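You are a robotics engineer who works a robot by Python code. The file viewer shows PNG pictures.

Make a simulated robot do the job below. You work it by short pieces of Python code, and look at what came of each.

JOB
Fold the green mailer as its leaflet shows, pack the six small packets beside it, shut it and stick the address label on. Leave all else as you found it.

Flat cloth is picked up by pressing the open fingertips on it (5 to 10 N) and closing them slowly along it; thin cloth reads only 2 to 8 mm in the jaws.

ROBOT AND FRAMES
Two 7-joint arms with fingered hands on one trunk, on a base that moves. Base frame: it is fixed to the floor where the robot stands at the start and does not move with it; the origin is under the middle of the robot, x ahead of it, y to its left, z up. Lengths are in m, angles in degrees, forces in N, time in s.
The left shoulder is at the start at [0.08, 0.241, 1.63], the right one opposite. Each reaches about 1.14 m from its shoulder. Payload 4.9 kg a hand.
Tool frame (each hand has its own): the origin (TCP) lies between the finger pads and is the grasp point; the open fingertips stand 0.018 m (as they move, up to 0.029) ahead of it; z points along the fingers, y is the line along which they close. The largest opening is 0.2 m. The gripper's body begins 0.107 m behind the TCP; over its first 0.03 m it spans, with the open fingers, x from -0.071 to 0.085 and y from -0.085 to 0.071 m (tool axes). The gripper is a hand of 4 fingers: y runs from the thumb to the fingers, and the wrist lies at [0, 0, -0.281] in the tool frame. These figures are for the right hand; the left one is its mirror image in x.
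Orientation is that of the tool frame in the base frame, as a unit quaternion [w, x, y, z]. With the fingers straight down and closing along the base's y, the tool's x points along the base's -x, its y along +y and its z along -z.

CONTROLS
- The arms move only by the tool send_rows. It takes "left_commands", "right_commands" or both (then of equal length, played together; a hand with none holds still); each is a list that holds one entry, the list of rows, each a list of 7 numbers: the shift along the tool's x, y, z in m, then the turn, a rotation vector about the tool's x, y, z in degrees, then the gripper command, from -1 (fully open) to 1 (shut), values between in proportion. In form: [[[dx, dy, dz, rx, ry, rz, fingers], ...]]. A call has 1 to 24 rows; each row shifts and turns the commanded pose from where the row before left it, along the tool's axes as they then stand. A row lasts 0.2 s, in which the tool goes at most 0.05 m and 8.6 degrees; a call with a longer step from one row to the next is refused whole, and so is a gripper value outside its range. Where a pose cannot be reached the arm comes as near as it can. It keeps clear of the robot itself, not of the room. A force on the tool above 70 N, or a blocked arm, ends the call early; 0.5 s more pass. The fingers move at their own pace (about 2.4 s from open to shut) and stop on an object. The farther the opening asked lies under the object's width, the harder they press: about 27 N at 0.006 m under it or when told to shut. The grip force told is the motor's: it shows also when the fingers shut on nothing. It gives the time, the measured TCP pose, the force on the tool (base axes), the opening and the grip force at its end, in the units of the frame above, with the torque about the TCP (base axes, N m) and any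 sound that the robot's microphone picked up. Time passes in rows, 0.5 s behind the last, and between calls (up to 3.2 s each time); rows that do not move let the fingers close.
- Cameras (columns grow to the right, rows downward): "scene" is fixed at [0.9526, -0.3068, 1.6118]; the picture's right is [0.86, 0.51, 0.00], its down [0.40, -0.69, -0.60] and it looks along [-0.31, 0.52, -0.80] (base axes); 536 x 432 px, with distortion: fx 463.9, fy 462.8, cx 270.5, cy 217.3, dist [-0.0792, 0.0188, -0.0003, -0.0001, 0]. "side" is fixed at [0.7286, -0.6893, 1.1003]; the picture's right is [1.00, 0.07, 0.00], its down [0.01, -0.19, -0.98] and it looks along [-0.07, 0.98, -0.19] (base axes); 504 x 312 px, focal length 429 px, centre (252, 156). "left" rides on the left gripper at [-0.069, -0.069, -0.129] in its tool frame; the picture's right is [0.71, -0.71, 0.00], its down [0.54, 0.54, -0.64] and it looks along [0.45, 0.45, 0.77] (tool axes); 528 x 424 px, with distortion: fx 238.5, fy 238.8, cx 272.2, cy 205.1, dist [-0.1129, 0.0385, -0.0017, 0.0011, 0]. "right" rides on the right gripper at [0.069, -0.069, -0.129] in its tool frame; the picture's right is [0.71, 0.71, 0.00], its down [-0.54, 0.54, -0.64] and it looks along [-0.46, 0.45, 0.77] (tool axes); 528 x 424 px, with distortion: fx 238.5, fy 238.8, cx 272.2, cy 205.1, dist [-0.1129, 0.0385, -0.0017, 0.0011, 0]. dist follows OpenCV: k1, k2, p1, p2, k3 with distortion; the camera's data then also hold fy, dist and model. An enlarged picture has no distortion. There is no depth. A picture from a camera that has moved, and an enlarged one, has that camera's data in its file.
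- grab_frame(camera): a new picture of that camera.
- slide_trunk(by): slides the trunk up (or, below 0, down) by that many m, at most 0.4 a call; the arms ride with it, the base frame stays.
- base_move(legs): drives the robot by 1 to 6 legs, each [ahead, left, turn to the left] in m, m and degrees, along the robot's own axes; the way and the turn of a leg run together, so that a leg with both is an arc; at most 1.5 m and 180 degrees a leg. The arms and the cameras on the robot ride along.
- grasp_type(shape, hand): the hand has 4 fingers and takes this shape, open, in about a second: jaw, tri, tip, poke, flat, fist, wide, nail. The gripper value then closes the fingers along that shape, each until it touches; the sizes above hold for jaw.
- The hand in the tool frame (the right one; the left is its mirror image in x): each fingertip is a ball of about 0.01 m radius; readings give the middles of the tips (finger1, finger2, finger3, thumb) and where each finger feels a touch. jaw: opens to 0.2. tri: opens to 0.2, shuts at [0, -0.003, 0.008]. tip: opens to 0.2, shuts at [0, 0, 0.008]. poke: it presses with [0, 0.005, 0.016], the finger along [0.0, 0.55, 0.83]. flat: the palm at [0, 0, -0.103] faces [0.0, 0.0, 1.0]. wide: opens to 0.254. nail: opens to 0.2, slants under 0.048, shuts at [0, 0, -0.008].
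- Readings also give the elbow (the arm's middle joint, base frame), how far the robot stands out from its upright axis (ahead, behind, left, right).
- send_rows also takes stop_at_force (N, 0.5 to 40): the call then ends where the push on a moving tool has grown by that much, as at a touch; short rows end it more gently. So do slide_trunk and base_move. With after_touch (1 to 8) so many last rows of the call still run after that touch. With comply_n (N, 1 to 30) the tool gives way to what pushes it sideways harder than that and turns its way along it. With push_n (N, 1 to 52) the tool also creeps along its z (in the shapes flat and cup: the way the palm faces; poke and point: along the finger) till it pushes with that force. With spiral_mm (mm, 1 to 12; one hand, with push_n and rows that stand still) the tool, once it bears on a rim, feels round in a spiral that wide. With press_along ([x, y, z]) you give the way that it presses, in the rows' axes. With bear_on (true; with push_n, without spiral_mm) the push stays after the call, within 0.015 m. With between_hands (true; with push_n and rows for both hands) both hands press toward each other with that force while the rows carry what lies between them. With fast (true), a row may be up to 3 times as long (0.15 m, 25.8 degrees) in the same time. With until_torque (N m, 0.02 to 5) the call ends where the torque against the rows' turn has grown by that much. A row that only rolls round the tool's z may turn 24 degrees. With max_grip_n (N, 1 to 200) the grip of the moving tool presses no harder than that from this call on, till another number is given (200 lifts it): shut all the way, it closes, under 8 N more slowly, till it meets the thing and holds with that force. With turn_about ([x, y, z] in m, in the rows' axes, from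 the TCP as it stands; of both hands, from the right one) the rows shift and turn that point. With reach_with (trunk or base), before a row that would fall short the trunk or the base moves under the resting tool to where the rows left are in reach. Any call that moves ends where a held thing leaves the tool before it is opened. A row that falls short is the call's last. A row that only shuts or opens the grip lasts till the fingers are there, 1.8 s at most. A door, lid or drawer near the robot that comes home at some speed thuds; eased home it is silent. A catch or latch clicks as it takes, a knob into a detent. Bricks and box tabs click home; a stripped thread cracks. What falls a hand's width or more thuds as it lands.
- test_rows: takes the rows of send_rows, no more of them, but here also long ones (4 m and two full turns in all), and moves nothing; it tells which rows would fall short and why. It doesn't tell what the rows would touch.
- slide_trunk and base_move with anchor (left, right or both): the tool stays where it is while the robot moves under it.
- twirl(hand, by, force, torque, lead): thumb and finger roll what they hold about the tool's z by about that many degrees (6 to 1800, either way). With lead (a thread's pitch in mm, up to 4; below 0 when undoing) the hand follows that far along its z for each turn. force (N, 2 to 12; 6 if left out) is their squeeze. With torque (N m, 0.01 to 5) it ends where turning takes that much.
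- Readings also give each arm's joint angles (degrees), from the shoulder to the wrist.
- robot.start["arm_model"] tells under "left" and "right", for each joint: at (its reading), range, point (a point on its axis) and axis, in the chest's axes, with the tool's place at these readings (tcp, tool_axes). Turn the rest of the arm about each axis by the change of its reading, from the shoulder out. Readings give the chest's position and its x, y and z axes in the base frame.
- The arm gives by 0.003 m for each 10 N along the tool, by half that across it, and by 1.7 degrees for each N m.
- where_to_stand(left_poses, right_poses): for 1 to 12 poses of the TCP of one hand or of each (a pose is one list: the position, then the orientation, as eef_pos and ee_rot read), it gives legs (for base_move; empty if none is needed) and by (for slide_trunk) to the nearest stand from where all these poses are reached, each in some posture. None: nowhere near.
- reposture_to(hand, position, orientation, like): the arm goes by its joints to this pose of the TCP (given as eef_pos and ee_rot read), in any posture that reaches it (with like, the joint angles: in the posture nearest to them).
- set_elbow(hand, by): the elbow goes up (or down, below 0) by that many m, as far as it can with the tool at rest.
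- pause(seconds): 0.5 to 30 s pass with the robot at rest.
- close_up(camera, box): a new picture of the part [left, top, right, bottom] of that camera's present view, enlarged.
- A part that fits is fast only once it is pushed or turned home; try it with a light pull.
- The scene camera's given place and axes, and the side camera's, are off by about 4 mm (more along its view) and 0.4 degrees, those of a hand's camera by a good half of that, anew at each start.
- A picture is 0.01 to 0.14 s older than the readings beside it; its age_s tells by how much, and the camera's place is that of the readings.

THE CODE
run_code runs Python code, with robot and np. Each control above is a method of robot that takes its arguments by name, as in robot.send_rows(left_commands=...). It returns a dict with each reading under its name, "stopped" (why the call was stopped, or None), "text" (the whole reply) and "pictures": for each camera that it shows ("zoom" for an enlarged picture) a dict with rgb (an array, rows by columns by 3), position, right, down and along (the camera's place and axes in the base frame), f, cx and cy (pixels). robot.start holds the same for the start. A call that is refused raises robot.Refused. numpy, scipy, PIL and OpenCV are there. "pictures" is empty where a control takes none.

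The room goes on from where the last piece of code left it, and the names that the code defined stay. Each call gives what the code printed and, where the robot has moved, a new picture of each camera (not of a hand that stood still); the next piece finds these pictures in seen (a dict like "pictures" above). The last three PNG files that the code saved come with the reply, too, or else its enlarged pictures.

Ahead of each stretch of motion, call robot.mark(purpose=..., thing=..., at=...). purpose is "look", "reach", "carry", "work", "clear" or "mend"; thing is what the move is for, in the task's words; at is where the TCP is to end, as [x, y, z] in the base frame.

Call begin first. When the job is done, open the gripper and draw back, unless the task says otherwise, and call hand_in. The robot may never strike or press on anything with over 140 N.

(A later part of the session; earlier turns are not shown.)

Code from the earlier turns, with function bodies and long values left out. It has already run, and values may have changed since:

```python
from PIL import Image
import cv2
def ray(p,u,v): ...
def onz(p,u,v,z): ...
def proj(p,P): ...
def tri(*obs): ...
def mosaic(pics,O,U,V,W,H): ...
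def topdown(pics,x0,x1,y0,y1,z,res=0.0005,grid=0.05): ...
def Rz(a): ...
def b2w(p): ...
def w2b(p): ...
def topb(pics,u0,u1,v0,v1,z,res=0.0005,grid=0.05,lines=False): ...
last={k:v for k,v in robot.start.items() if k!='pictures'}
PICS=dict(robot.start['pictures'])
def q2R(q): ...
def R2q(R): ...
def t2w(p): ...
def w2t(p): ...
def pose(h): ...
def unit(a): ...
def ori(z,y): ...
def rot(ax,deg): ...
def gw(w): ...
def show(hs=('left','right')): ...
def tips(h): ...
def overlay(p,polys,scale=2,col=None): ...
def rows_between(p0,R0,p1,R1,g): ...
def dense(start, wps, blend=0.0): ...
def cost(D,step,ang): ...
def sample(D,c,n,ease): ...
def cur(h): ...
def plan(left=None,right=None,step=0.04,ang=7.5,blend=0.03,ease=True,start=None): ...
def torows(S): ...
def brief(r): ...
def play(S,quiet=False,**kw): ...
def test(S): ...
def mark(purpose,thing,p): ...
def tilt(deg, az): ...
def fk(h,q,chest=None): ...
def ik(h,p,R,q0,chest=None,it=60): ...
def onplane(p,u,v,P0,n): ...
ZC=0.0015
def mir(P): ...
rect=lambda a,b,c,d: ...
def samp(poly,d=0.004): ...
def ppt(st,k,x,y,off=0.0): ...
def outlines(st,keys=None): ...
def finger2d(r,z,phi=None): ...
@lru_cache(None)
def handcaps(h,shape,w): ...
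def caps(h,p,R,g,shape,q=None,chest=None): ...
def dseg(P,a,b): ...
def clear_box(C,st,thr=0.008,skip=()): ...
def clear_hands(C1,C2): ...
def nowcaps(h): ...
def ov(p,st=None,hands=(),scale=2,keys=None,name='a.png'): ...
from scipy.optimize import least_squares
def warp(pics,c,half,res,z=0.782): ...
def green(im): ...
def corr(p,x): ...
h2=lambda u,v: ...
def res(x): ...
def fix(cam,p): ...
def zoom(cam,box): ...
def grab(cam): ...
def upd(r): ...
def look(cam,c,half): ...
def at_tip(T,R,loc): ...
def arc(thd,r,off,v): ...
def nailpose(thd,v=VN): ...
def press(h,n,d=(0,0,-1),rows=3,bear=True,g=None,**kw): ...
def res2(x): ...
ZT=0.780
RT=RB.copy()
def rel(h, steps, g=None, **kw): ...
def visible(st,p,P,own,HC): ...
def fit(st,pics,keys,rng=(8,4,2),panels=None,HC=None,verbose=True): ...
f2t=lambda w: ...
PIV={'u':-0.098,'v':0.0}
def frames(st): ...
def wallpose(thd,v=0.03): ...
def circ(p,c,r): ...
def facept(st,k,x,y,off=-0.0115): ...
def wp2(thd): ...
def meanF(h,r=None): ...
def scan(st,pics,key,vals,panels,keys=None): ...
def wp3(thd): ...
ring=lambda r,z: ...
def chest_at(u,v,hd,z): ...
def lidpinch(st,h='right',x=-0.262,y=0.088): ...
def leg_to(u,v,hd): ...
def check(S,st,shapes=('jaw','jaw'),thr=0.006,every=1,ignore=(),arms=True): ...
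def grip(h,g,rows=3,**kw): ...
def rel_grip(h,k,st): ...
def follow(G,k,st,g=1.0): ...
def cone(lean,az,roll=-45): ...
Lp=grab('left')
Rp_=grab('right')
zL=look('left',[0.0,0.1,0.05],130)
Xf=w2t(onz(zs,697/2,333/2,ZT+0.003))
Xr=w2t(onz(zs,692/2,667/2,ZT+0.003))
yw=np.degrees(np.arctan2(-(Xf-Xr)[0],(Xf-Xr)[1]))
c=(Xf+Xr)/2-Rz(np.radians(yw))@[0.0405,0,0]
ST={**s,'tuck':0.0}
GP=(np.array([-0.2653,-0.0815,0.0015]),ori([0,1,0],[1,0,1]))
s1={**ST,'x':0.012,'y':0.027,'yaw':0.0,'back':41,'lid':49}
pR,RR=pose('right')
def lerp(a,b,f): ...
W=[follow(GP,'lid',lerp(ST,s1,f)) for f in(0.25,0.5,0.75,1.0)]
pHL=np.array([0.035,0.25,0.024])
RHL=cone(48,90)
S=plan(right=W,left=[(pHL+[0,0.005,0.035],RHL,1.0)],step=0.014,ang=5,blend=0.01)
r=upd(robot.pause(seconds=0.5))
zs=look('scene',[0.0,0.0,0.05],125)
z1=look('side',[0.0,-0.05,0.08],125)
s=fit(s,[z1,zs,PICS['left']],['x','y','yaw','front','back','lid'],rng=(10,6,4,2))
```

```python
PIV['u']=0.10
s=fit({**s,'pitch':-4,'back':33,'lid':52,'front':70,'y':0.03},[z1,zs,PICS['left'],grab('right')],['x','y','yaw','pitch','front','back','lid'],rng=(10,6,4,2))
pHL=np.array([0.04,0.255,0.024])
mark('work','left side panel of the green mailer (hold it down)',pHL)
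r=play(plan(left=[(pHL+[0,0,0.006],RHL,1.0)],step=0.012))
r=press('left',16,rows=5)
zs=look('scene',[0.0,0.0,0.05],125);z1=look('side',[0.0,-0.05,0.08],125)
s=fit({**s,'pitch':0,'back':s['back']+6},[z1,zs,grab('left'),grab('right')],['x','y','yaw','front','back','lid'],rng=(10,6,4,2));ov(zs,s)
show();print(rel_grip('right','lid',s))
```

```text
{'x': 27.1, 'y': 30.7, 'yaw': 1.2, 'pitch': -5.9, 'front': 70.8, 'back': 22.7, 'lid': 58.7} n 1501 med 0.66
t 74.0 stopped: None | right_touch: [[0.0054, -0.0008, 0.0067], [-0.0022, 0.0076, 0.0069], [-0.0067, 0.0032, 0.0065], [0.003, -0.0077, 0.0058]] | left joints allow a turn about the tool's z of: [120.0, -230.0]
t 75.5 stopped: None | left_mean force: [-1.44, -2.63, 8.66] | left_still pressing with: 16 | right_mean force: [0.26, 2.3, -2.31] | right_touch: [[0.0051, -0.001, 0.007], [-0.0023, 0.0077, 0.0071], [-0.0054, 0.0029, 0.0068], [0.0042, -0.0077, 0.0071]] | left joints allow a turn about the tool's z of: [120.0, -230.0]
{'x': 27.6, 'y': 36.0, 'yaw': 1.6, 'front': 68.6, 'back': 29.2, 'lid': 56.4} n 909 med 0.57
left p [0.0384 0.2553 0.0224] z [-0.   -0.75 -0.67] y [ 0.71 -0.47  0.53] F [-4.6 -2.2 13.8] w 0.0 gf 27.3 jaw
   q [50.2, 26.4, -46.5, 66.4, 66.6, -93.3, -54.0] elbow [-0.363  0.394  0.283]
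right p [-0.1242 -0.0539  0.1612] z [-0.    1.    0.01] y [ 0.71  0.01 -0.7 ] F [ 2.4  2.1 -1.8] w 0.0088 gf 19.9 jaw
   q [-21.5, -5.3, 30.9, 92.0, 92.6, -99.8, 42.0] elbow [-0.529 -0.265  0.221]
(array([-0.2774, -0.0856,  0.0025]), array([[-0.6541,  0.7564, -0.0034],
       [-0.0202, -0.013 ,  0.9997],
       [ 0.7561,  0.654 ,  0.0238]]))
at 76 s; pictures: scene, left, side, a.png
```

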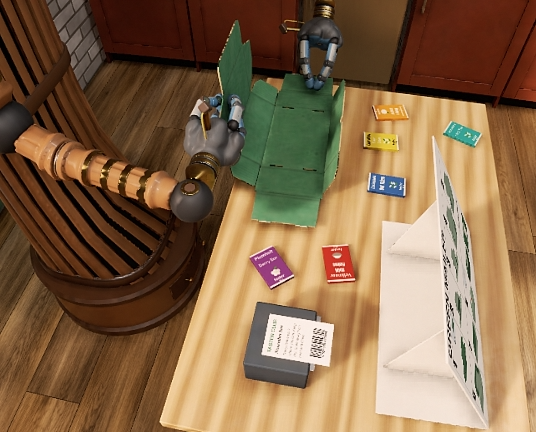

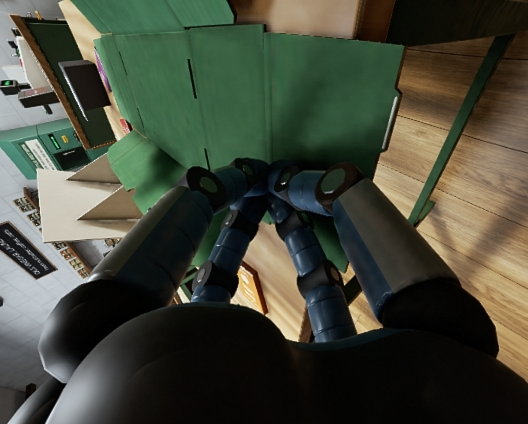

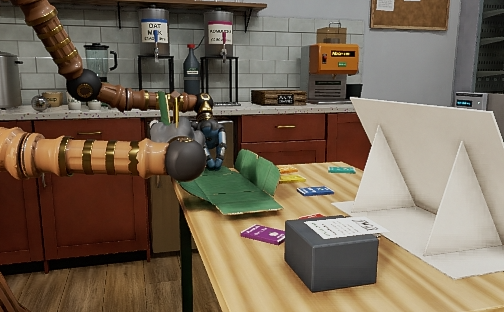

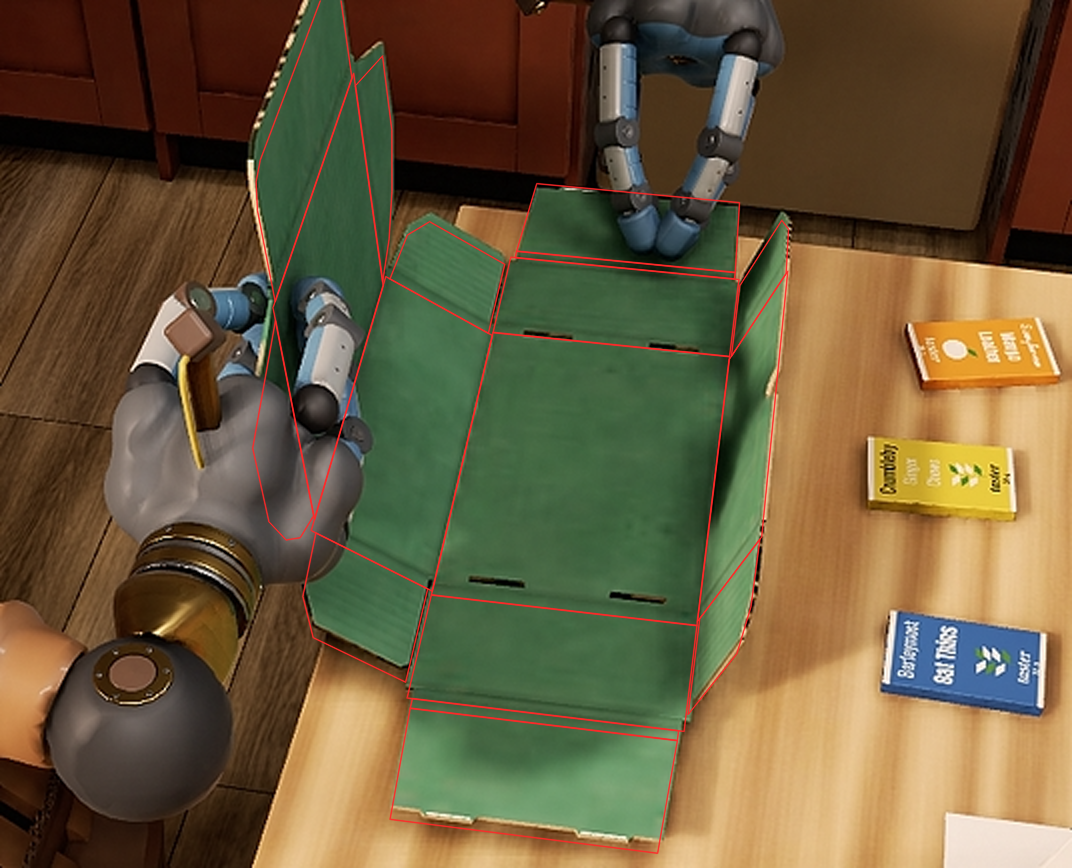

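```python
PIV['u']=0.03;PIV['v']=0.03
s2={**s,'z':10,'y':0.03,'pitch':-2,'sL':-6,'rL':4,'iL':3}
s2=fit(s2,[z1,zs,PICS['left'],PICS['right']],['x','y','z','yaw','pitch','roll','front','back','lid','sL','rL','iL','sR'],rng=(10,6,4,2));ov(zs,s2);ov(z1,s2,name='b.png');ov(PICS['left'],s2,name='c.png')
print(rel_grip('right','lid',s2))
```

```text
{'x': 28.8, 'y': 30.4, 'z': 13.9, 'yaw': 1.8, 'pitch': -0.3, 'roll': -1.0, 'front': 69.9, 'back': 27.1, 'lid': 57.5, 'sL': -5.1, 'rL': 10.2, 'iL': -6.3, 'sR': -0.7} n 1481 med 0.55
(array([-0.2639, -0.0821,  0.0025]), array([[-0.6446,  0.7642, -0.0209],
       [-0.0354, -0.0026,  0.9994],
       [ 0.7637,  0.645 ,  0.0288]]))
at 76 s; pictures: a.png, b.png, c.png
```

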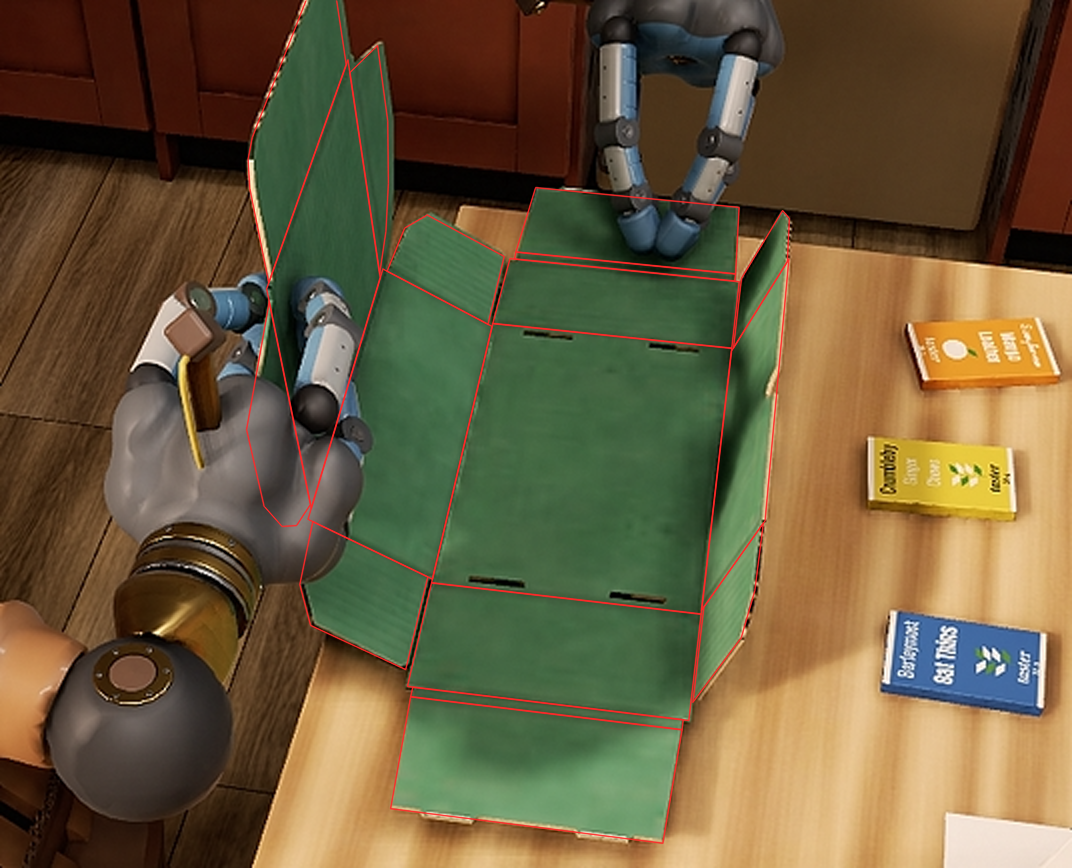

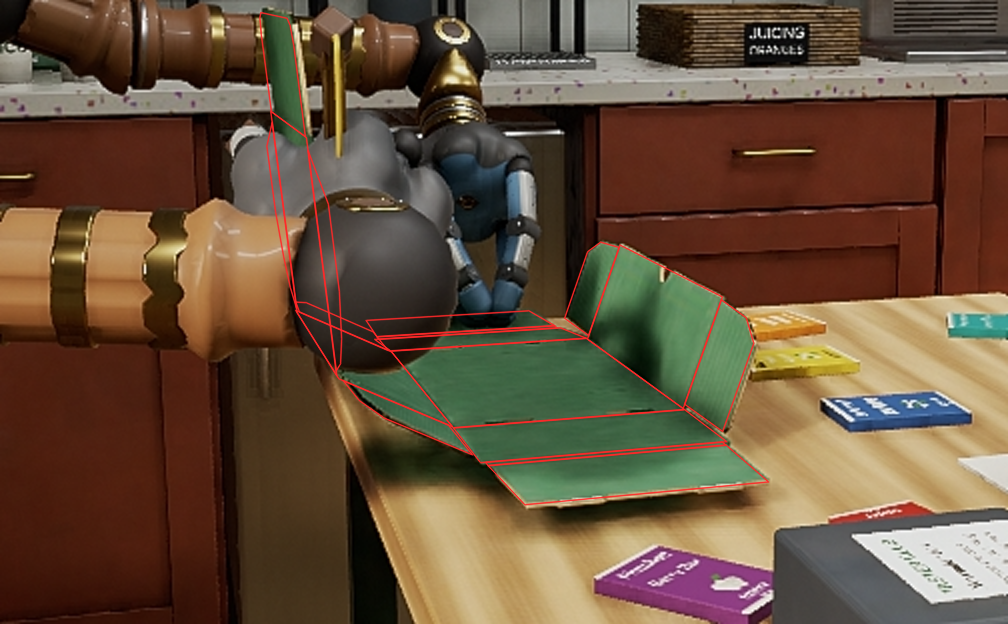

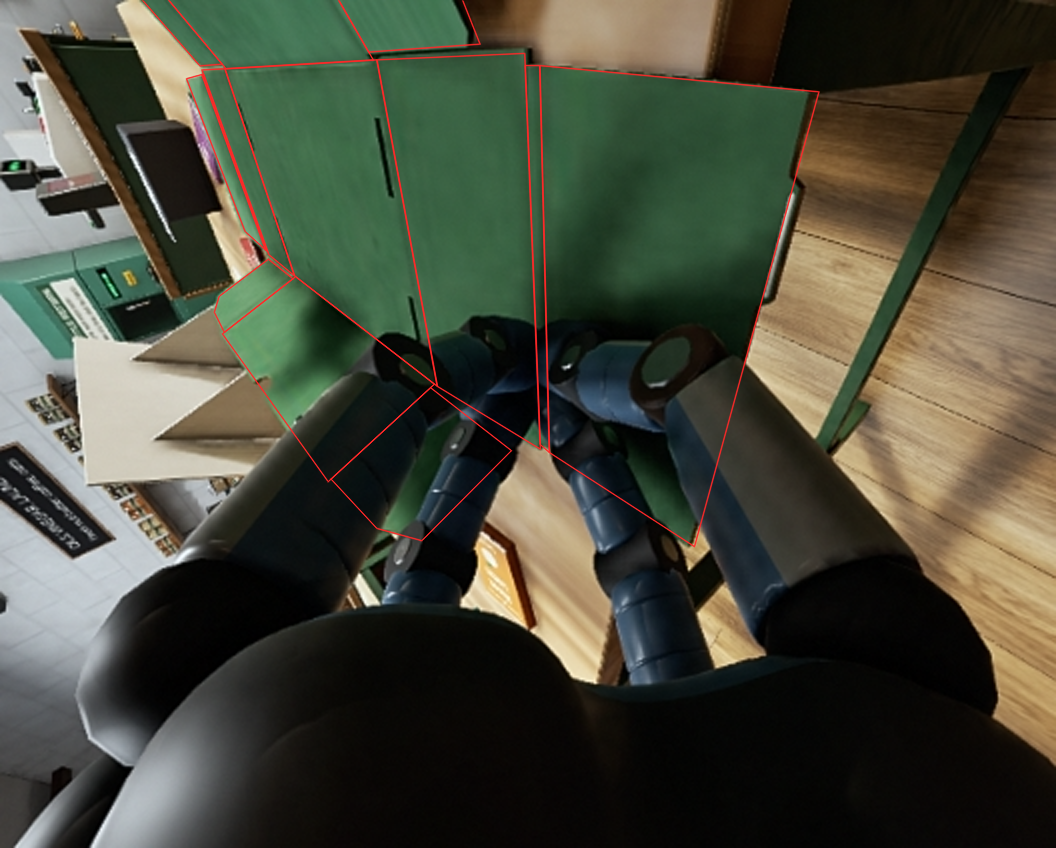

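```python
ST={**ST,'x':0.029,'y':0.0304,'yaw':1.8,'front':70.0,'pitch':0.0,'roll':0.0,'z':0.0,'back':28.0,'lid':57.0}
GP=(np.array([-0.2639,-0.0821,0.0015]),ori([0,1,0],[1,0,1]))
def bw(b): return {**ST,'back':b,'lid':np.interp(b,[28,90,135],[57,0,-8])}
mark('work','back wall of the green mailer',follow(GP,'lid',bw(133))[0])
r=play(plan(right=[follow(GP,'lid',bw(28))],step=0.008))
r=press('left',28,rows=2)
S=plan(right=[follow(GP,'lid',bw(b)) for b in range(32,93,4)],step=0.012,ang=5,blend=0.004)
r=play(S);show()
zs=look('scene',[0.0,0.0,0.05],125);z1=look('side',[0.0,-0.05,0.08],125)
s=fit(bw(92),[z1,zs,grab('left'),grab('right')],['x','y','z','yaw','roll','front','back','lid','sL'],rng=(10,6,4,2));ov(zs,s)
print(rel_grip('right','lid',s),RT.T@np.array(last['right_wrist_torque']))
```

```text
t 77.2 stopped: None | left_still pressing with: 16 | right_touch: [[0.005, -0.0016, 0.0075], [-0.0019, 0.0063, 0.0068], [-0.006, 0.0024, 0.0064], [0.0033, -0.0074, 0.007]] | right joints allow a turn about the tool's z of: [130.0, -200.0]
t 78.0 stopped: None | left_mean force: [-4.16, -4.68, 23.04] | left_still pressing with: 28 | left_touch: [-, -, -, [0.0022, -0.0042, 0.0112]] | right_mean force: [-0.04, 0.49, -0.79] | right_touch: [[0.0046, -0.0012, 0.007], [-0.0023, 0.006, 0.0073], [-0.0058, 0.0025, 0.007], [0.0025, -0.0069, 0.007]] | left joints allow a turn about the tool's z of: [120.0, -230.0]
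t 80.5 stopped: None | left_still pressing with: 28 | right_touch: [[0.0063, -0.0019, 0.0072], [-0.0035, 0.005, 0.0057], [-0.0084, 0.0029, 0.0104], [0.0011, -0.0061, 0.0068]] | right joints allow a turn about the tool's z of: [120.0, -210.0]
left p [0.0424 0.2569 0.021 ] z [ 0.01 -0.75 -0.66] y [ 0.71 -0.47  0.53] F [ 2.1 -4.  27.1] w 0.0 gf 26.9 jaw
   q [49.9, 26.7, -46.2, 65.4, 66.9, -92.7, -54.7] elbow [-0.363  0.392  0.283]
right p [-0.0405 -0.0542  0.1896] z [-0.04  1.   -0.01] y [ 0.69  0.02 -0.73] F [-3.5 -0.8 -0.8] w 0.009 gf 19.7 jaw
   q [-18.0, 8.1, 32.5, 83.3, 85.2, -106.7, 46.6] elbow [-0.435 -0.232  0.234]
{'x': 31.0, 'y': 25.6, 'z': 7.7, 'yaw': 1.7, 'roll': 0.6, 'front': 65.9, 'back': 91.4, 'lid': -0.4, 'sL': -2.4} n 598 med 0.78
(array([-0.2583, -0.0759,  0.001 ]), array([[-0.6999,  0.7139,  0.0197],
       [ 0.0205, -0.0074,  0.9998],
       [ 0.7139,  0.7002, -0.0095]])) [-0.2077  0.2533  0.22  ]
at 81 s; pictures: scene, right, side, a.png
```

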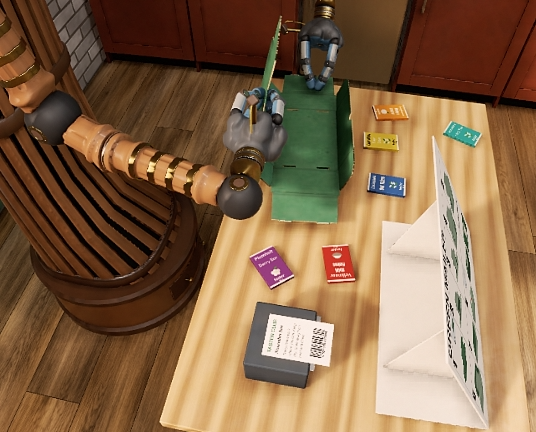

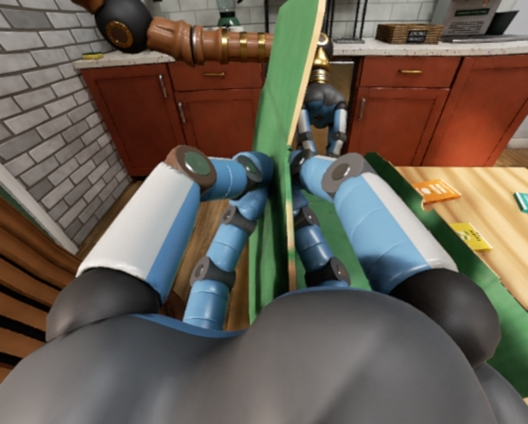

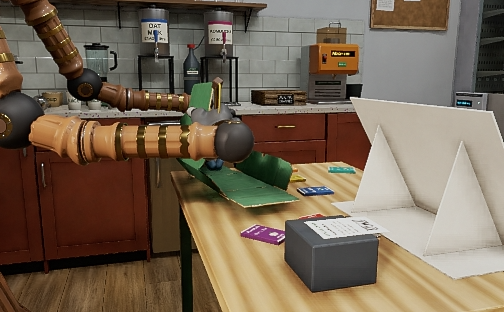

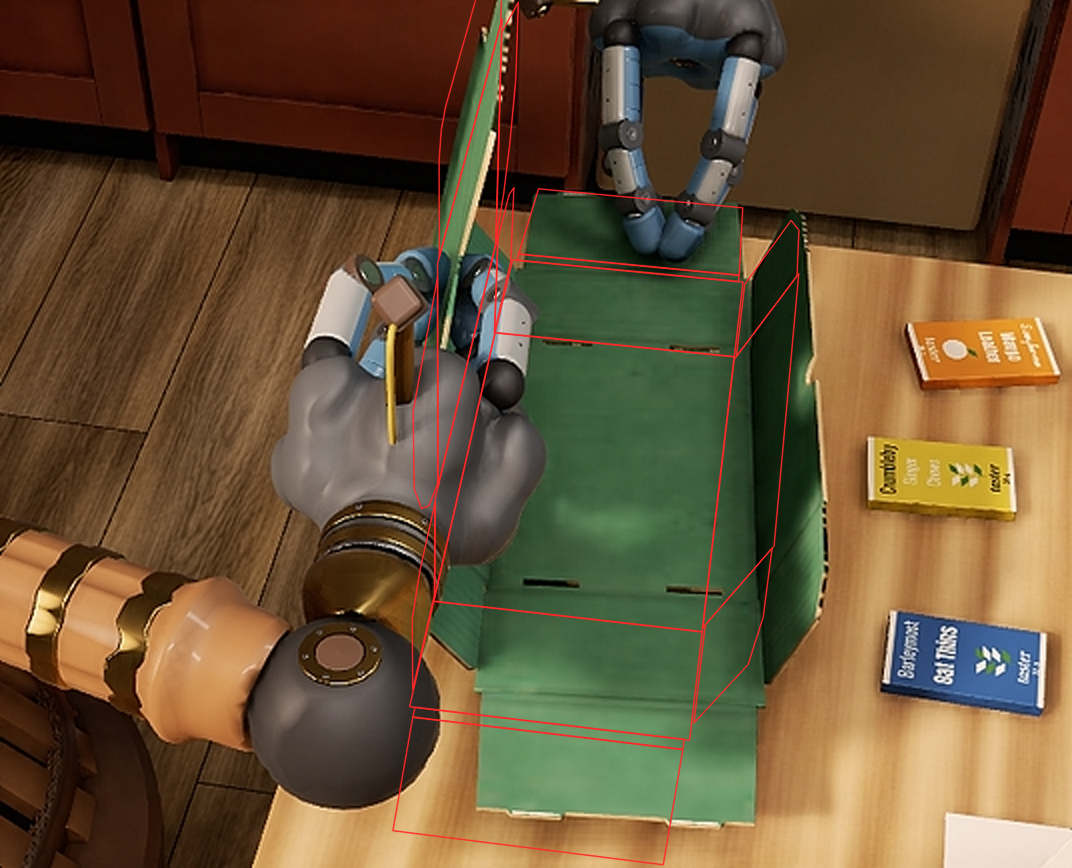

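```python
def fitpts(st,obs,keys,prior=0.05):
    # obs: (pic,panel,x,y,u,v)
    sc=np.array([0.001 if k in('x','y') else 1.0 for k in keys]);x0=np.array([st[k] for k in keys])/sc
    def rs(x):
        s={**st,**dict(zip(keys,x*sc))};F=frames(s)
        return np.concatenate([proj(p,t2w(F[k][0]@np.array([a,b,ZC])+F[k][1]))-[u,v] for p,k,a,b,u,v in obs]+[(x-x0)*prior])
    so=least_squares(rs,x0);s={**st,**dict(zip(keys,map(float,so.x*sc)))};print({k:round(s[k]*(1000 if k in('x','y') else 1),1) for k in keys},so.fun[:2*len(obs)].round(1));return s
H=lambda u,v:((u+0.5)/2-0.5,(v+0.5)/2-0.5)
obs=[(zs,'base',0.0405,0.1115,*H(695,349)),(zs,'base',0.0405,-0.1115,*H(694,591)),(zs,'base',-0.0405,-0.1115,*H(551,582)),(zs,'base',-0.0405,0.1115,*H(566,343)),(zs,'iR',0.071,-0.281,*H(754,822)),(zs,'iR',-0.071,-0.281,*H(478,808)),
 (PICS['side'],'x',0,0,0,0)][:-1]
s=fitpts({**bw(60),'z':12},obs,['x','y','z','yaw','pitch','roll'])
s=scan({**s,'lid':35},[zs,z1,PICS['left'],PICS['right']],'back',np.arange(35,90,2),['back','eBL','eBR'])
s['lid']=97-s['back']
s=fit(s,[z1,zs,PICS['left'],PICS['right']],['x','y','z','yaw','pitch','roll','front','back','lid','sL','rL'],rng=(10,6,4,2));ov(zs,s);ov(z1,s,name='b.png');ov(PICS['left'],s,name='c.png')
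print(rel_grip('right','lid',s))
```

```text
{'x': 50.7, 'y': 36.6, 'z': 11.8, 'yaw': 6.6, 'pitch': 0.4, 'roll': -2.9} [-0.8 -0.1  0.  -0.5  0.2  0.4  0.6  0.1  0.2  0.4 -0.3 -0.3]
back best 41 score 0.101 median 0.089
{'x': 51.8, 'y': 30.2, 'z': 16.9, 'yaw': 6.4, 'pitch': -0.1, 'roll': -3.0, 'front': 70.7, 'back': 37.4, 'lid': 64.5, 'sL': -0.9, 'rL': 0.2} n 1240 med 0.54
(array([-0.2796, -0.0823,  0.0137]), array([[-0.8227,  0.5657, -0.0565],
       [-0.082 , -0.0198,  0.9964],
       [ 0.5625,  0.8244,  0.0626]]))
at 81 s; pictures: a.png, b.png, c.png
```

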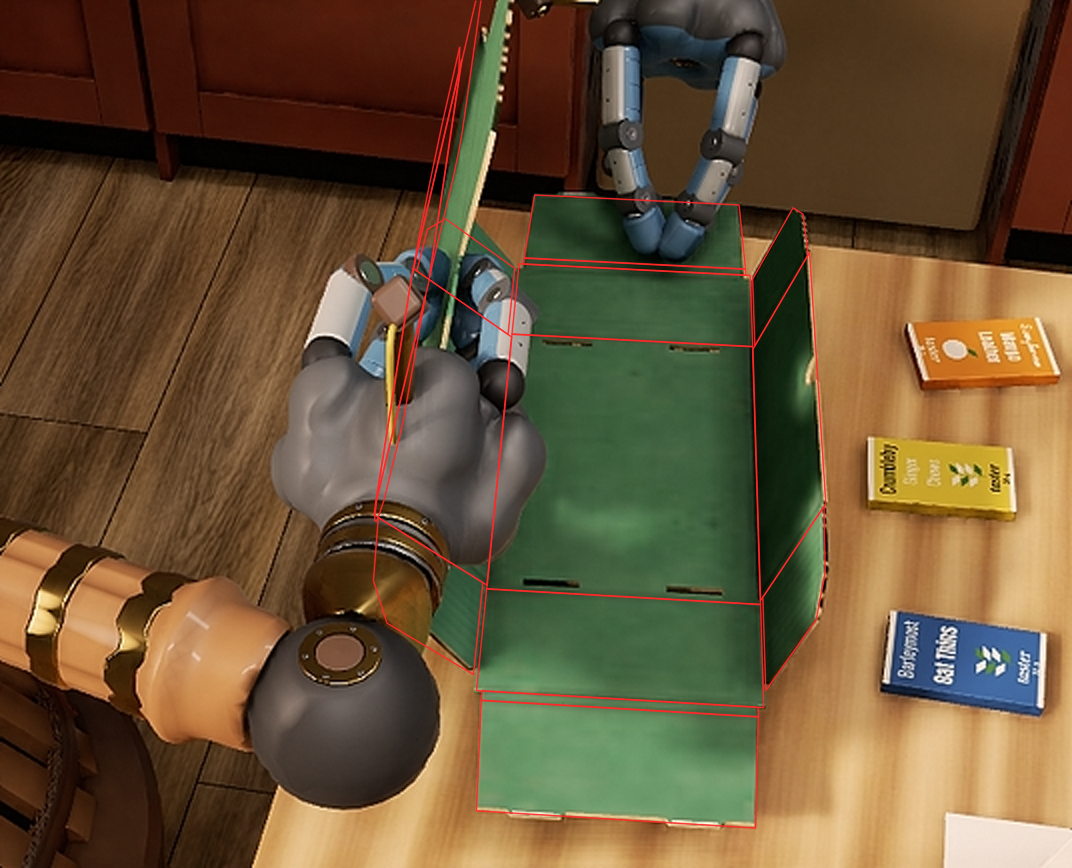

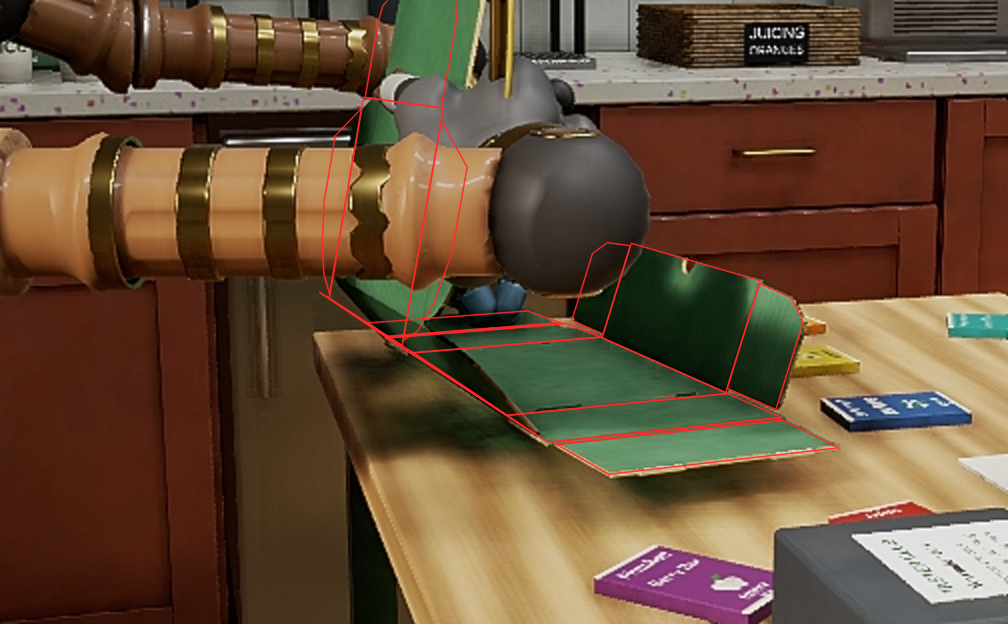

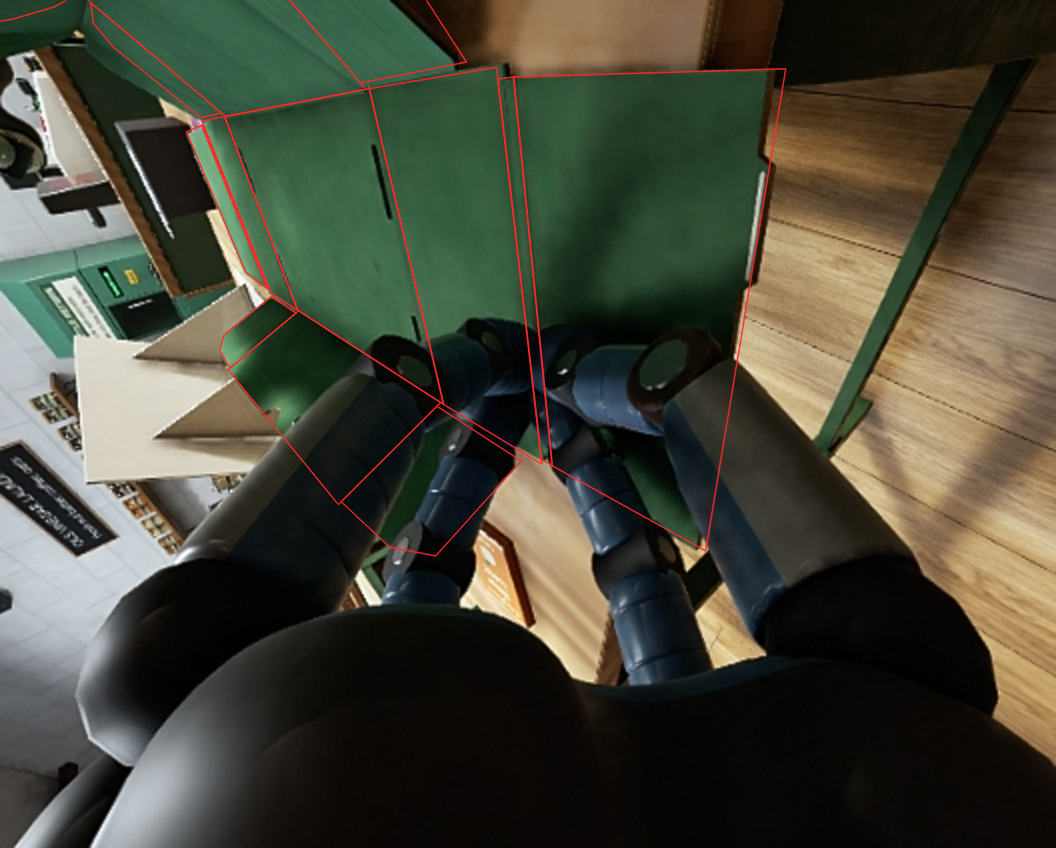

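```python
for b0,l0 in((50,50),(55,45)):
    s3=fit({**s,'back':b0,'lid':l0},[z1,zs,PICS['left'],PICS['right']],['x','y','z','yaw','pitch','roll','front','back','lid','sL','rL'],rng=(6,4,2))
print(rel_grip('right','lid',s3));ov(z1,s3)
```

```text
{'x': 51.9, 'y': 29.3, 'z': 16.0, 'yaw': 6.4, 'pitch': 0.3, 'roll': -3.2, 'front': 70.4, 'back': 51.5, 'lid': 48.2, 'sL': -0.2, 'rL': 1.7} n 1342 med 0.52
{'x': 51.9, 'y': 28.9, 'z': 16.5, 'yaw': 6.5, 'pitch': 0.1, 'roll': -3.1, 'front': 70.6, 'back': 50.9, 'lid': 50.5, 'sL': -0.6, 'rL': 1.0} n 1401 med 0.54
(array([-0.2646, -0.0814,  0.0052]), array([[-0.8156,  0.5756, -0.0581],
       [-0.0838, -0.0182,  0.9963],
       [ 0.5725,  0.8175,  0.0631]]))
at 81 s; pictures: a.png
```

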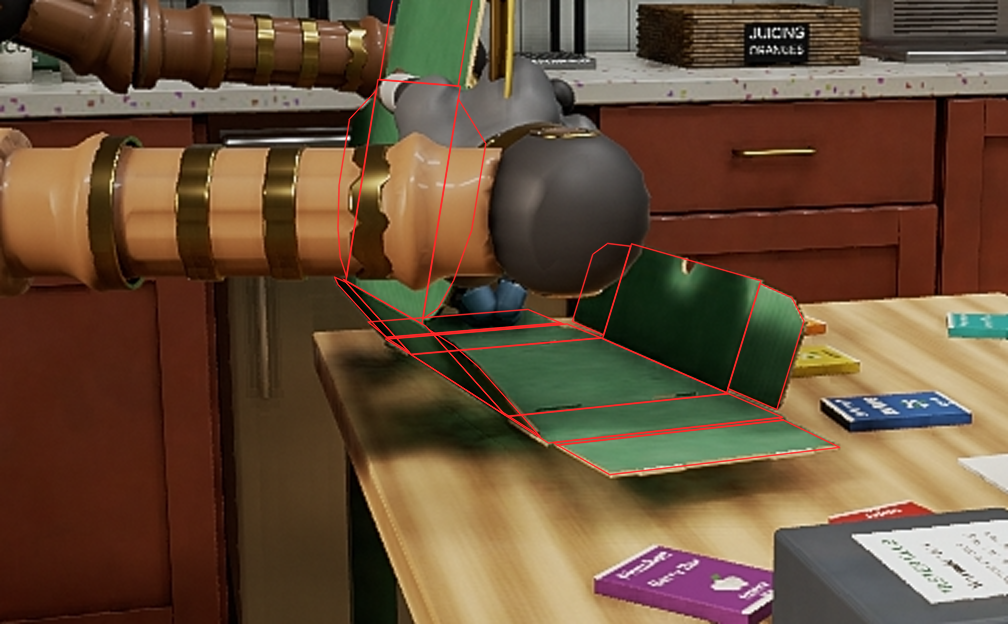

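```python
PIV['u']=0.03;PIV['v']=0.03
sA={**s3,'sL':0,'rL':0};sB={**ST,'x':0.005,'y':0.03,'yaw':0.0,'back':27.0,'lid':50.0}
GP=(np.array([-0.2646,-0.0814,0.0015]),ori([0,1,0],[1,0,1]))
sM={**sB,'x':0.04,'yaw':4.0,'back':32.0,'lid':50.0,'z':2.0}
pl,Rl=pose('left');RHL=cone(28,95);pHL=np.array([0.025,0.035,0.022])
S=plan(right=[follow(GP,'lid',sM),follow(GP,'lid',sB)],left=[(pl+[0,0,0.004],Rl,1.0),(pl+[0,-0.01,0.06],Rl,1.0),(pHL+[0,0.03,0.06],RHL,1.0)],step=0.02,ang=5,blend=0.012)
check(S,lambda f:lerp(sA,sB,f),ignore=('lid','dR','table','iL','rL','sL'))
mark('mend','green mailer (set it down square)',S['right'][-1][0]);r=play(S);show()
zs=look('scene',[0.0,0.0,0.05],125);z1=look('side',[0.0,-0.05,0.08],125)
s=scan(sB,[z1,zs,grab('left')],'x',np.arange(-0.02,0.05,0.002),['base','front','eFL','eFR','sR','iR','iL'])
s=fit(s,[z1,zs,PICS['left'],grab('right')],['x','y','z','yaw','pitch','front','back','lid'],rng=(10,6,4,2));ov(zs,s);print(rel_grip('right','lid',s))
```

```text
t 83.7 stopped: None | right_touch: [[0.0057, -0.0018, 0.007], [-0.0011, 0.0054, 0.0073], [-0.006, 0.0025, 0.0073], [0.0038, -0.0081, 0.007]] | left joints allow a turn about the tool's z of: [180.0, -190.0] | right joints allow a turn about the tool's z of: [140.0, -190.0]
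left p [0.0229 0.0618 0.0726] z [ 0.03 -0.46 -0.89] y [ 0.76 -0.57  0.32] F [-0.2  0.9 -0.5] w 0.0 gf 26.5 jaw
   q [39.0, 19.3, -55.8, 94.5, 41.4, -93.0, -16.7] elbow [-0.375  0.318  0.255]
right p [-0.166  -0.0496  0.1427] z [0.01 1.   0.  ] y [ 0.85 -0.   -0.53] F [-0.8 -0.1  0.5] w 0.0091 gf 20.5 jaw
   q [-24.7, -11.9, 30.1, 94.5, 95.8, -95.0, 26.1] elbow [-0.576 -0.287  0.225]
x best 0.005999999999999978 score 0.098 median 0.047
{'x': 6.8, 'y': 34.0, 'z': 1.2, 'yaw': 0.3, 'pitch': 0.5, 'front': 68.8, 'back': 28.9, 'lid': 47.7} n 1094 med 0.5
(array([-0.2626, -0.0828,  0.0004]), array([[-0.6963,  0.7177, -0.0019],
       [-0.0107, -0.0076,  0.9999],
       [ 0.7177,  0.6963,  0.013 ]]))
at 84 s; pictures: scene, right, left, side, a.png
```

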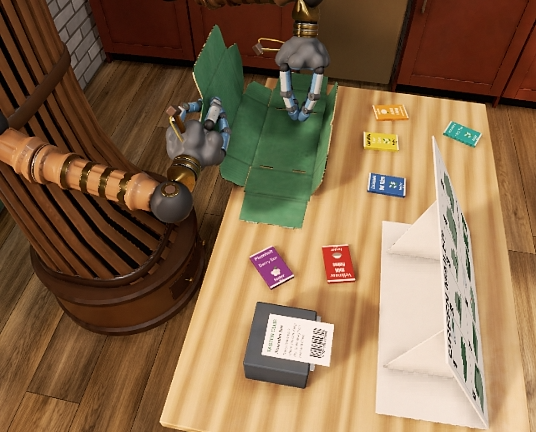

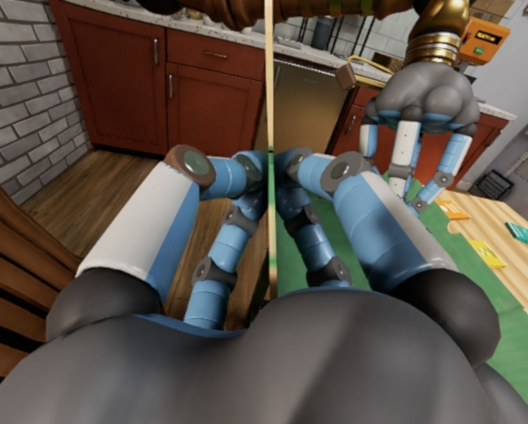

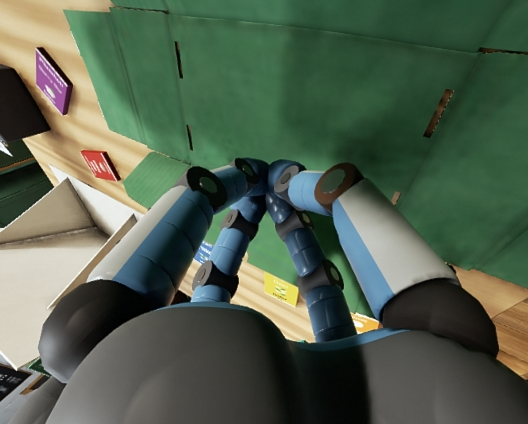

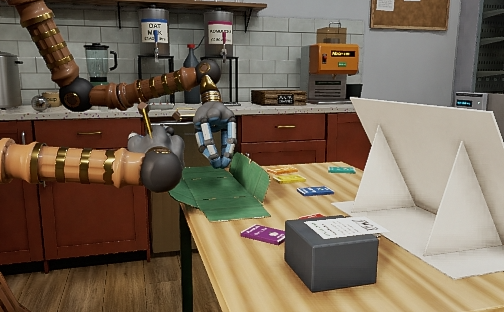

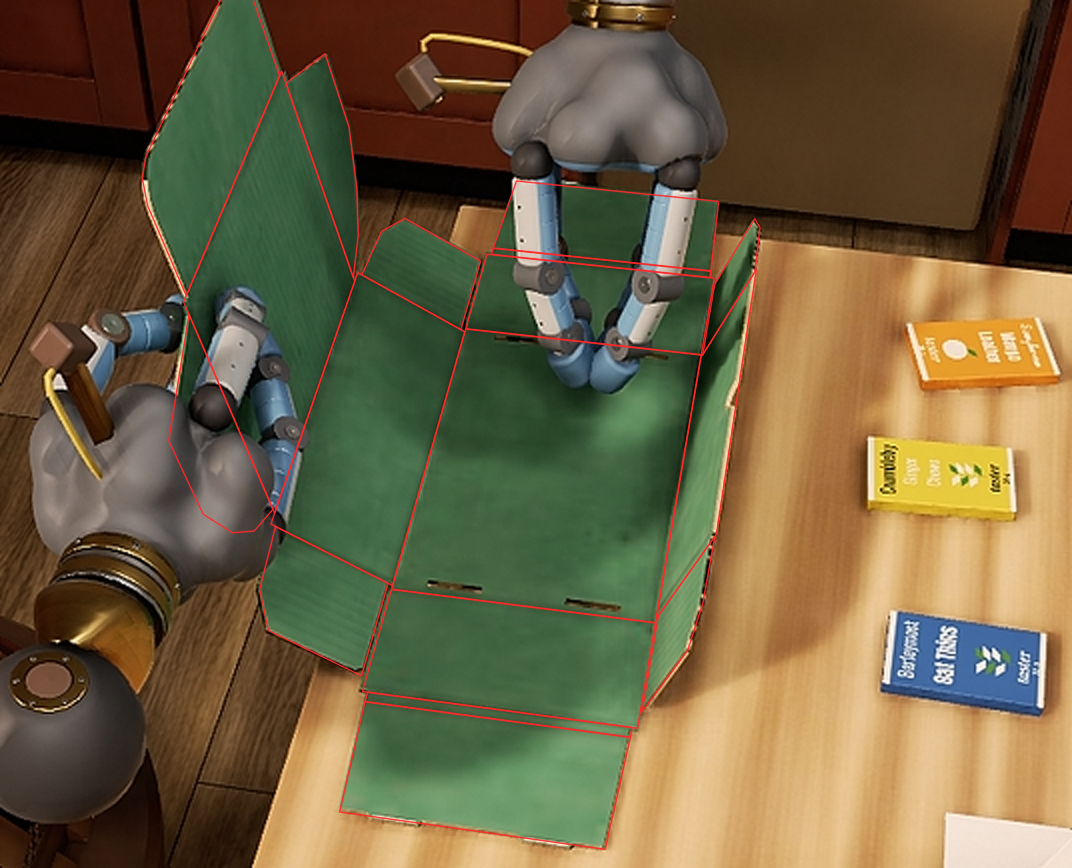

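```python
ST={**s,'z':0.0,'pitch':0.0,'front':70.0}
ST=fit(ST,[z1,zs,PICS['left'],PICS['right']],['x','y','yaw','front','back','lid'],rng=(3,2))
GP2=(np.array([-0.187,-0.086,0.0015]),rot([0,0,1],-18)@ori([0,1,0],[1,0,1]));print(GP2[1][:,2])
def bw(b,ab=None): 
    ab=np.interp(b,[28,90,130],[76,88,92]) if ab is None else ab
    return {**ST,'back':b,'lid':ab-b}
q=last['right_joint angles']
for b in(29,50,70,90,110,130):
    p,R,g=follow(GP2,'lid',bw(b));q,e=ik('right',p,R,q,None,200);C=caps('right',p,R,gw(0.01),'jaw',q)
    print(b,p.round(3),round(e,4),q.round(0),{k:d for k,d in clear_box(C,bw(b),0.008).items() if not(k.endswith(':lid') or k.endswith(':dR'))})
CR=C;best=[]
for du in(0.04,0.05):
  for lean in(20,30):
    for az in(30,50,70):
      for roll in(45,135):
        R=cone(lean,az,roll);p=np.array([ST['x']+du,ST['y']+0.01,0.022]);q,e=ik('left',p,R,last['left_joint angles'],None,150)
        C=caps('left',p,R,1,'jaw',q);cb={k:d for k,d in clear_box(C,bw(130),0.04).items() if not(k.endswith(':base') or k.endswith(':table'))}
        best.append((min(min(cb.values(),default=40),clear_hands(C,CR)[0]),du,lean,az,roll,round(e,3),q.round(0).tolist(),min(cb,key=cb.get) if cb else ''))
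for b in sorted(best,reverse=True)[:12]:print(b)
```

```text
{'x': 6.9, 'y': 34.6, 'yaw': 0.3, 'front': 69.6, 'back': 28.5, 'lid': 47.5} n 1096 med 0.55
[0.309  0.9511 0.    ]
29 [-0.146 -0.052  0.07 ] 0.0 [-27. -12.  30.  96.  78. -88.  27.] {'f2d:back': 8, 'f3d:back': 8}
50 [-0.126 -0.052  0.093] 0.0 [-27.  -8.  32.  97.  77. -92.  34.] {'f2d:back': 8, 'f3d:back': 8}
70 [-0.1   -0.052  0.107] 0.0 [-26.  -4.  34.  95.  74. -96.  39.] {'f2d:back': 8, 'f3d:back': 8}
90 [-0.071 -0.052  0.111] 0.0 [ -25.    2.   36.   91.   71. -100.   42.] {'f2d:back': 8, 'f3d:back': 8}
110 [-0.043 -0.052  0.107] 0.0 [ -24.    7.   37.   85.   68. -102.   42.] {'f2d:back': 8, 'f3d:back': 8}
130 [-0.018 -0.051  0.093] 0.0 [ -22.   11.   37.   79.   64. -104.   40.] {'f2d:back': 8, 'f3d:back': 8}
(-11, 0.04, 20, 70, 45, np.float64(0.0), [32.0, 39.0, -74.0, 76.0, 56.0, -83.0, -120.0], 'thp:front')
(-13, 0.05, 30, 70, 135, np.float64(0.0), [12.0, 27.0, -28.0, 68.0, 42.0, -95.0, 131.0], 'f1m:front')
(-13, 0.05, 30, 70, 45, np.float64(0.0), [31.0, 38.0, -68.0, 68.0, 65.0, -82.0, -129.0], 'thm:front')
(-13, 0.05, 30, 30, 135, np.float64(0.0), [3.0, 42.0, -32.0, 44.0, 44.0, -102.0, 95.0], 'f1m:front')
(-13, 0.05, 30, 30, 45, np.float64(0.0), [13.0, 50.0, -68.0, 44.0, 73.0, -92.0, -169.0], 'thm:front')
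(-13, 0.05, 20, 30, 45, np.float64(0.0), [19.0, 48.0, -74.0, 59.0, 65.0, -89.0, -159.0], 'thm:front')
(-13, 0.04, 30, 50, 135, np.float64(0.0), [9.0, 33.0, -30.0, 60.0, 44.0, -100.0, 114.0], 'f1m:front')
(-13, 0.04, 30, 50, 45, np.float64(0.0), [24.0, 43.0, -68.0, 60.0, 70.0, -88.0, -148.0], 'thm:front')
(-13, 0.04, 30, 30, 135, np.float64(0.0), [4.0, 40.0, -33.0, 48.0, 44.0, -103.0, 96.0], 'f1m:front')
(-13, 0.04, 30, 30, 45, np.float64(0.0), [15.0, 49.0, -69.0, 48.0, 72.0, -92.0, -167.0], 'thm:front')
(-13, 0.04, 20, 30, 45, np.float64(0.0), [21.0, 47.0, -75.0, 62.0, 64.0, -89.0, -158.0], 'thm:front')
(-14, 0.05, 30, 50, 135, np.float64(0.0), [8.0, 34.0, -30.0, 57.0, 44.0, -99.0, 113.0], 'f1m:front')
at 84 s; pictures: none, as the robot has not moved
```

```python
p,R,g=follow(GP2,'lid',bw(95));CR=caps('right',p,R,gw(0.01),'jaw')
for roll in(45,-135):
  for lean,az,du in((28,90,0.015),(28,85,0.01),(22,90,0.015)):
    R=cone(lean,az,roll);p=np.array([ST['x']+du,ST['y']+0.0,0.022]);q,e=ik('left',p,R,last['left_joint angles'],None,200)
    C=caps('left',p,R,1,'jaw',q);cb={k:d for k,d in clear_box(C,bw(95),0.02).items() if not(k.endswith(':base') or k.endswith(':table'))}
    print(roll,lean,az,du,round(e,3),q.round(0),'cam',(R@[-0.069,-0.069,-0.129]).round(2),cb,clear_hands(C,CR))
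```

```text
45 28 90 0.015 0.0 [  43.   27.  -73.   86.   51.  -80. -107.] cam [0.   0.15 0.07] {'fore:tuck': 9, 'fore:dL': 9} (58, 'f2p/f2d')
45 28 85 0.01 0.0 [  42.   29.  -73.   84.   53.  -81. -111.] cam [0.01 0.15 0.07] {'fore:tuck': 9, 'fore:dL': 9} (58, 'f2p/f2d')
45 22 90 0.015 0.0 [  41.   30.  -75.   86.   47.  -82. -101.] cam [0.   0.14 0.08] {'fore:lid': 9, 'fore:tuck': -5, 'fore:dL': 9} (53, 'f2p/f2d')
-135 28 90 0.015 0.0 [ 26.  17. -43.  86.  38. -89.  64.] cam [-0.   -0.03  0.16] {'fore:lid': 6, 'fore:tuck': -1, 'fore:dL': 3} (58, 'thp/f2d')
-135 28 85 0.01 0.0 [ 26.  18. -44.  84.  40. -91.  60.] cam [-0.   -0.03  0.16] {'fore:lid': 8, 'fore:tuck': 1, 'fore:dL': 4} (58, 'thp/f2d')
-135 22 90 0.015 0.0 [ 24.  18. -44.  86.  33. -91.  68.] cam [-0.   -0.04  0.16] {'fore:lid': -1, 'fore:tuck': -22, 'fore:dL': 5} (53, 'thp/f2d')
at 84 s; pictures: none, as the robot has not moved
```

```python
RHL=cone(36,85,-135);pHL=np.array([ST['x']+0.012,ST['y']+0.008,0.023])
q,e=ik('left',pHL,RHL,last['left_joint angles'],None,200);print(q.round(0),clear_box(caps('left',pHL,RHL,1,'jaw',q),bw(95),0.02))
mark('work','base of the green mailer (hold it down)',pHL)
r=play(plan(left=[(pHL+[0,0.005,0.03],RHL,1.0),(pHL+[0,0,0.006],RHL,1.0)],step=0.02,blend=0.01))
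r=press('left',26,rows=5)
pr,Rr=pose('right');p2,R2,_=follow(GP2,'lid',ST)
mark('mend','lid of the green mailer (pinch it nearer the crease)',p2)
S=plan(right=[(pr,Rr,gw(0.035)),(p2,R2,gw(0.035))],step=0.02,blend=0.0)
r=play(S);show()
zs=look('scene',[0.0,0.0,0.05],125);z1=look('side',[0.0,-0.05,0.08],125)
s=fit(ST,[z1,zs,grab('left'),grab('right')],['x','y','yaw','front','back','lid'],rng=(8,4,2));ov(zs,s);print(rel_grip('right','lid',s))
```

```text
[ 28.  18. -41.  82.  47. -89.  54.] {'f1d:base': 9, 'f1t:base': 8, 'f2m:base': 3, 'f2d:base': -2, 'f2t:base': 0, 'f3m:base': 3, 'f3d:base': -2, 'f3t:base': 0, 'thd:base': 9, 'tht:base': 8, 'f2p:front': 9, 'fore:dL': 0, 'f1d:table': 9, 'f1t:table': 9, 'f2m:table': 6, 'f2d:table': 1, 'f2t:table': 2, 'f3m:table': 6, 'f3d:table': 1, 'f3t:table': 2, 'thd:table': 9, 'tht:table': 9}
t 87.0 stopped: None | right_touch: [[0.0066, -0.0036, 0.0069], [-0.0025, 0.0052, 0.0069], [-0.0057, 0.0008, 0.0073], [0.0038, -0.0084, 0.0066]] | left joints allow a turn about the tool's z of: [240.0, -120.0]
t 88.5 stopped: None | left_mean force: [-0.99, 0.8, 18.94] | left_still pressing with: 26 | right_mean force: [0.35, -0.03, -1.03] | right_touch: [[0.0062, -0.003, 0.0071], [-0.0022, 0.0047, 0.0062], [-0.0055, 0.002, 0.0068], [0.0029, -0.0079, 0.0063]] | left joints allow a turn about the tool's z of: [240.0, -120.0]
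t 91.0 stopped: None | left_still pressing with: 26 | right_touch: [-, -, -, [0.0076, -0.024, 0.0086]] | right joints allow a turn about the tool's z of: [140.0, -200.0]
left p [0.0198 0.0466 0.0235] z [-0.04 -0.59 -0.81] y [ 0.76  0.51 -0.41] F [-1.   1.3 24.7] w 0.0 gf 26.9 jaw
   q [28.5, 16.8, -40.6, 82.8, 46.8, -89.5, 53.6] elbow [-0.377  0.289  0.247]
right p [-0.1465 -0.0518  0.0698] z [ 0.07  0.95 -0.3 ] y [ 0.85 -0.21 -0.48] F [ 0.   0.  -0.6] w 0.0382 gf 0.1 jaw
   q [-25.8, -12.0, 29.7, 96.3, 78.6, -88.4, 26.4] elbow [-0.575 -0.285  0.225]
{'x': 7.2, 'y': 35.7, 'yaw': 0.4, 'front': 69.6, 'back': 22.8, 'lid': 54.9} n 914 med 0.62
(array([-0.1937, -0.0864,  0.0051]), array([[-0.6929,  0.6516,  0.3086],
       [ 0.2169, -0.2198,  0.9511],
       [ 0.6876,  0.726 ,  0.011 ]]))
at 91 s; pictures: scene, right, left, side, a.png
```

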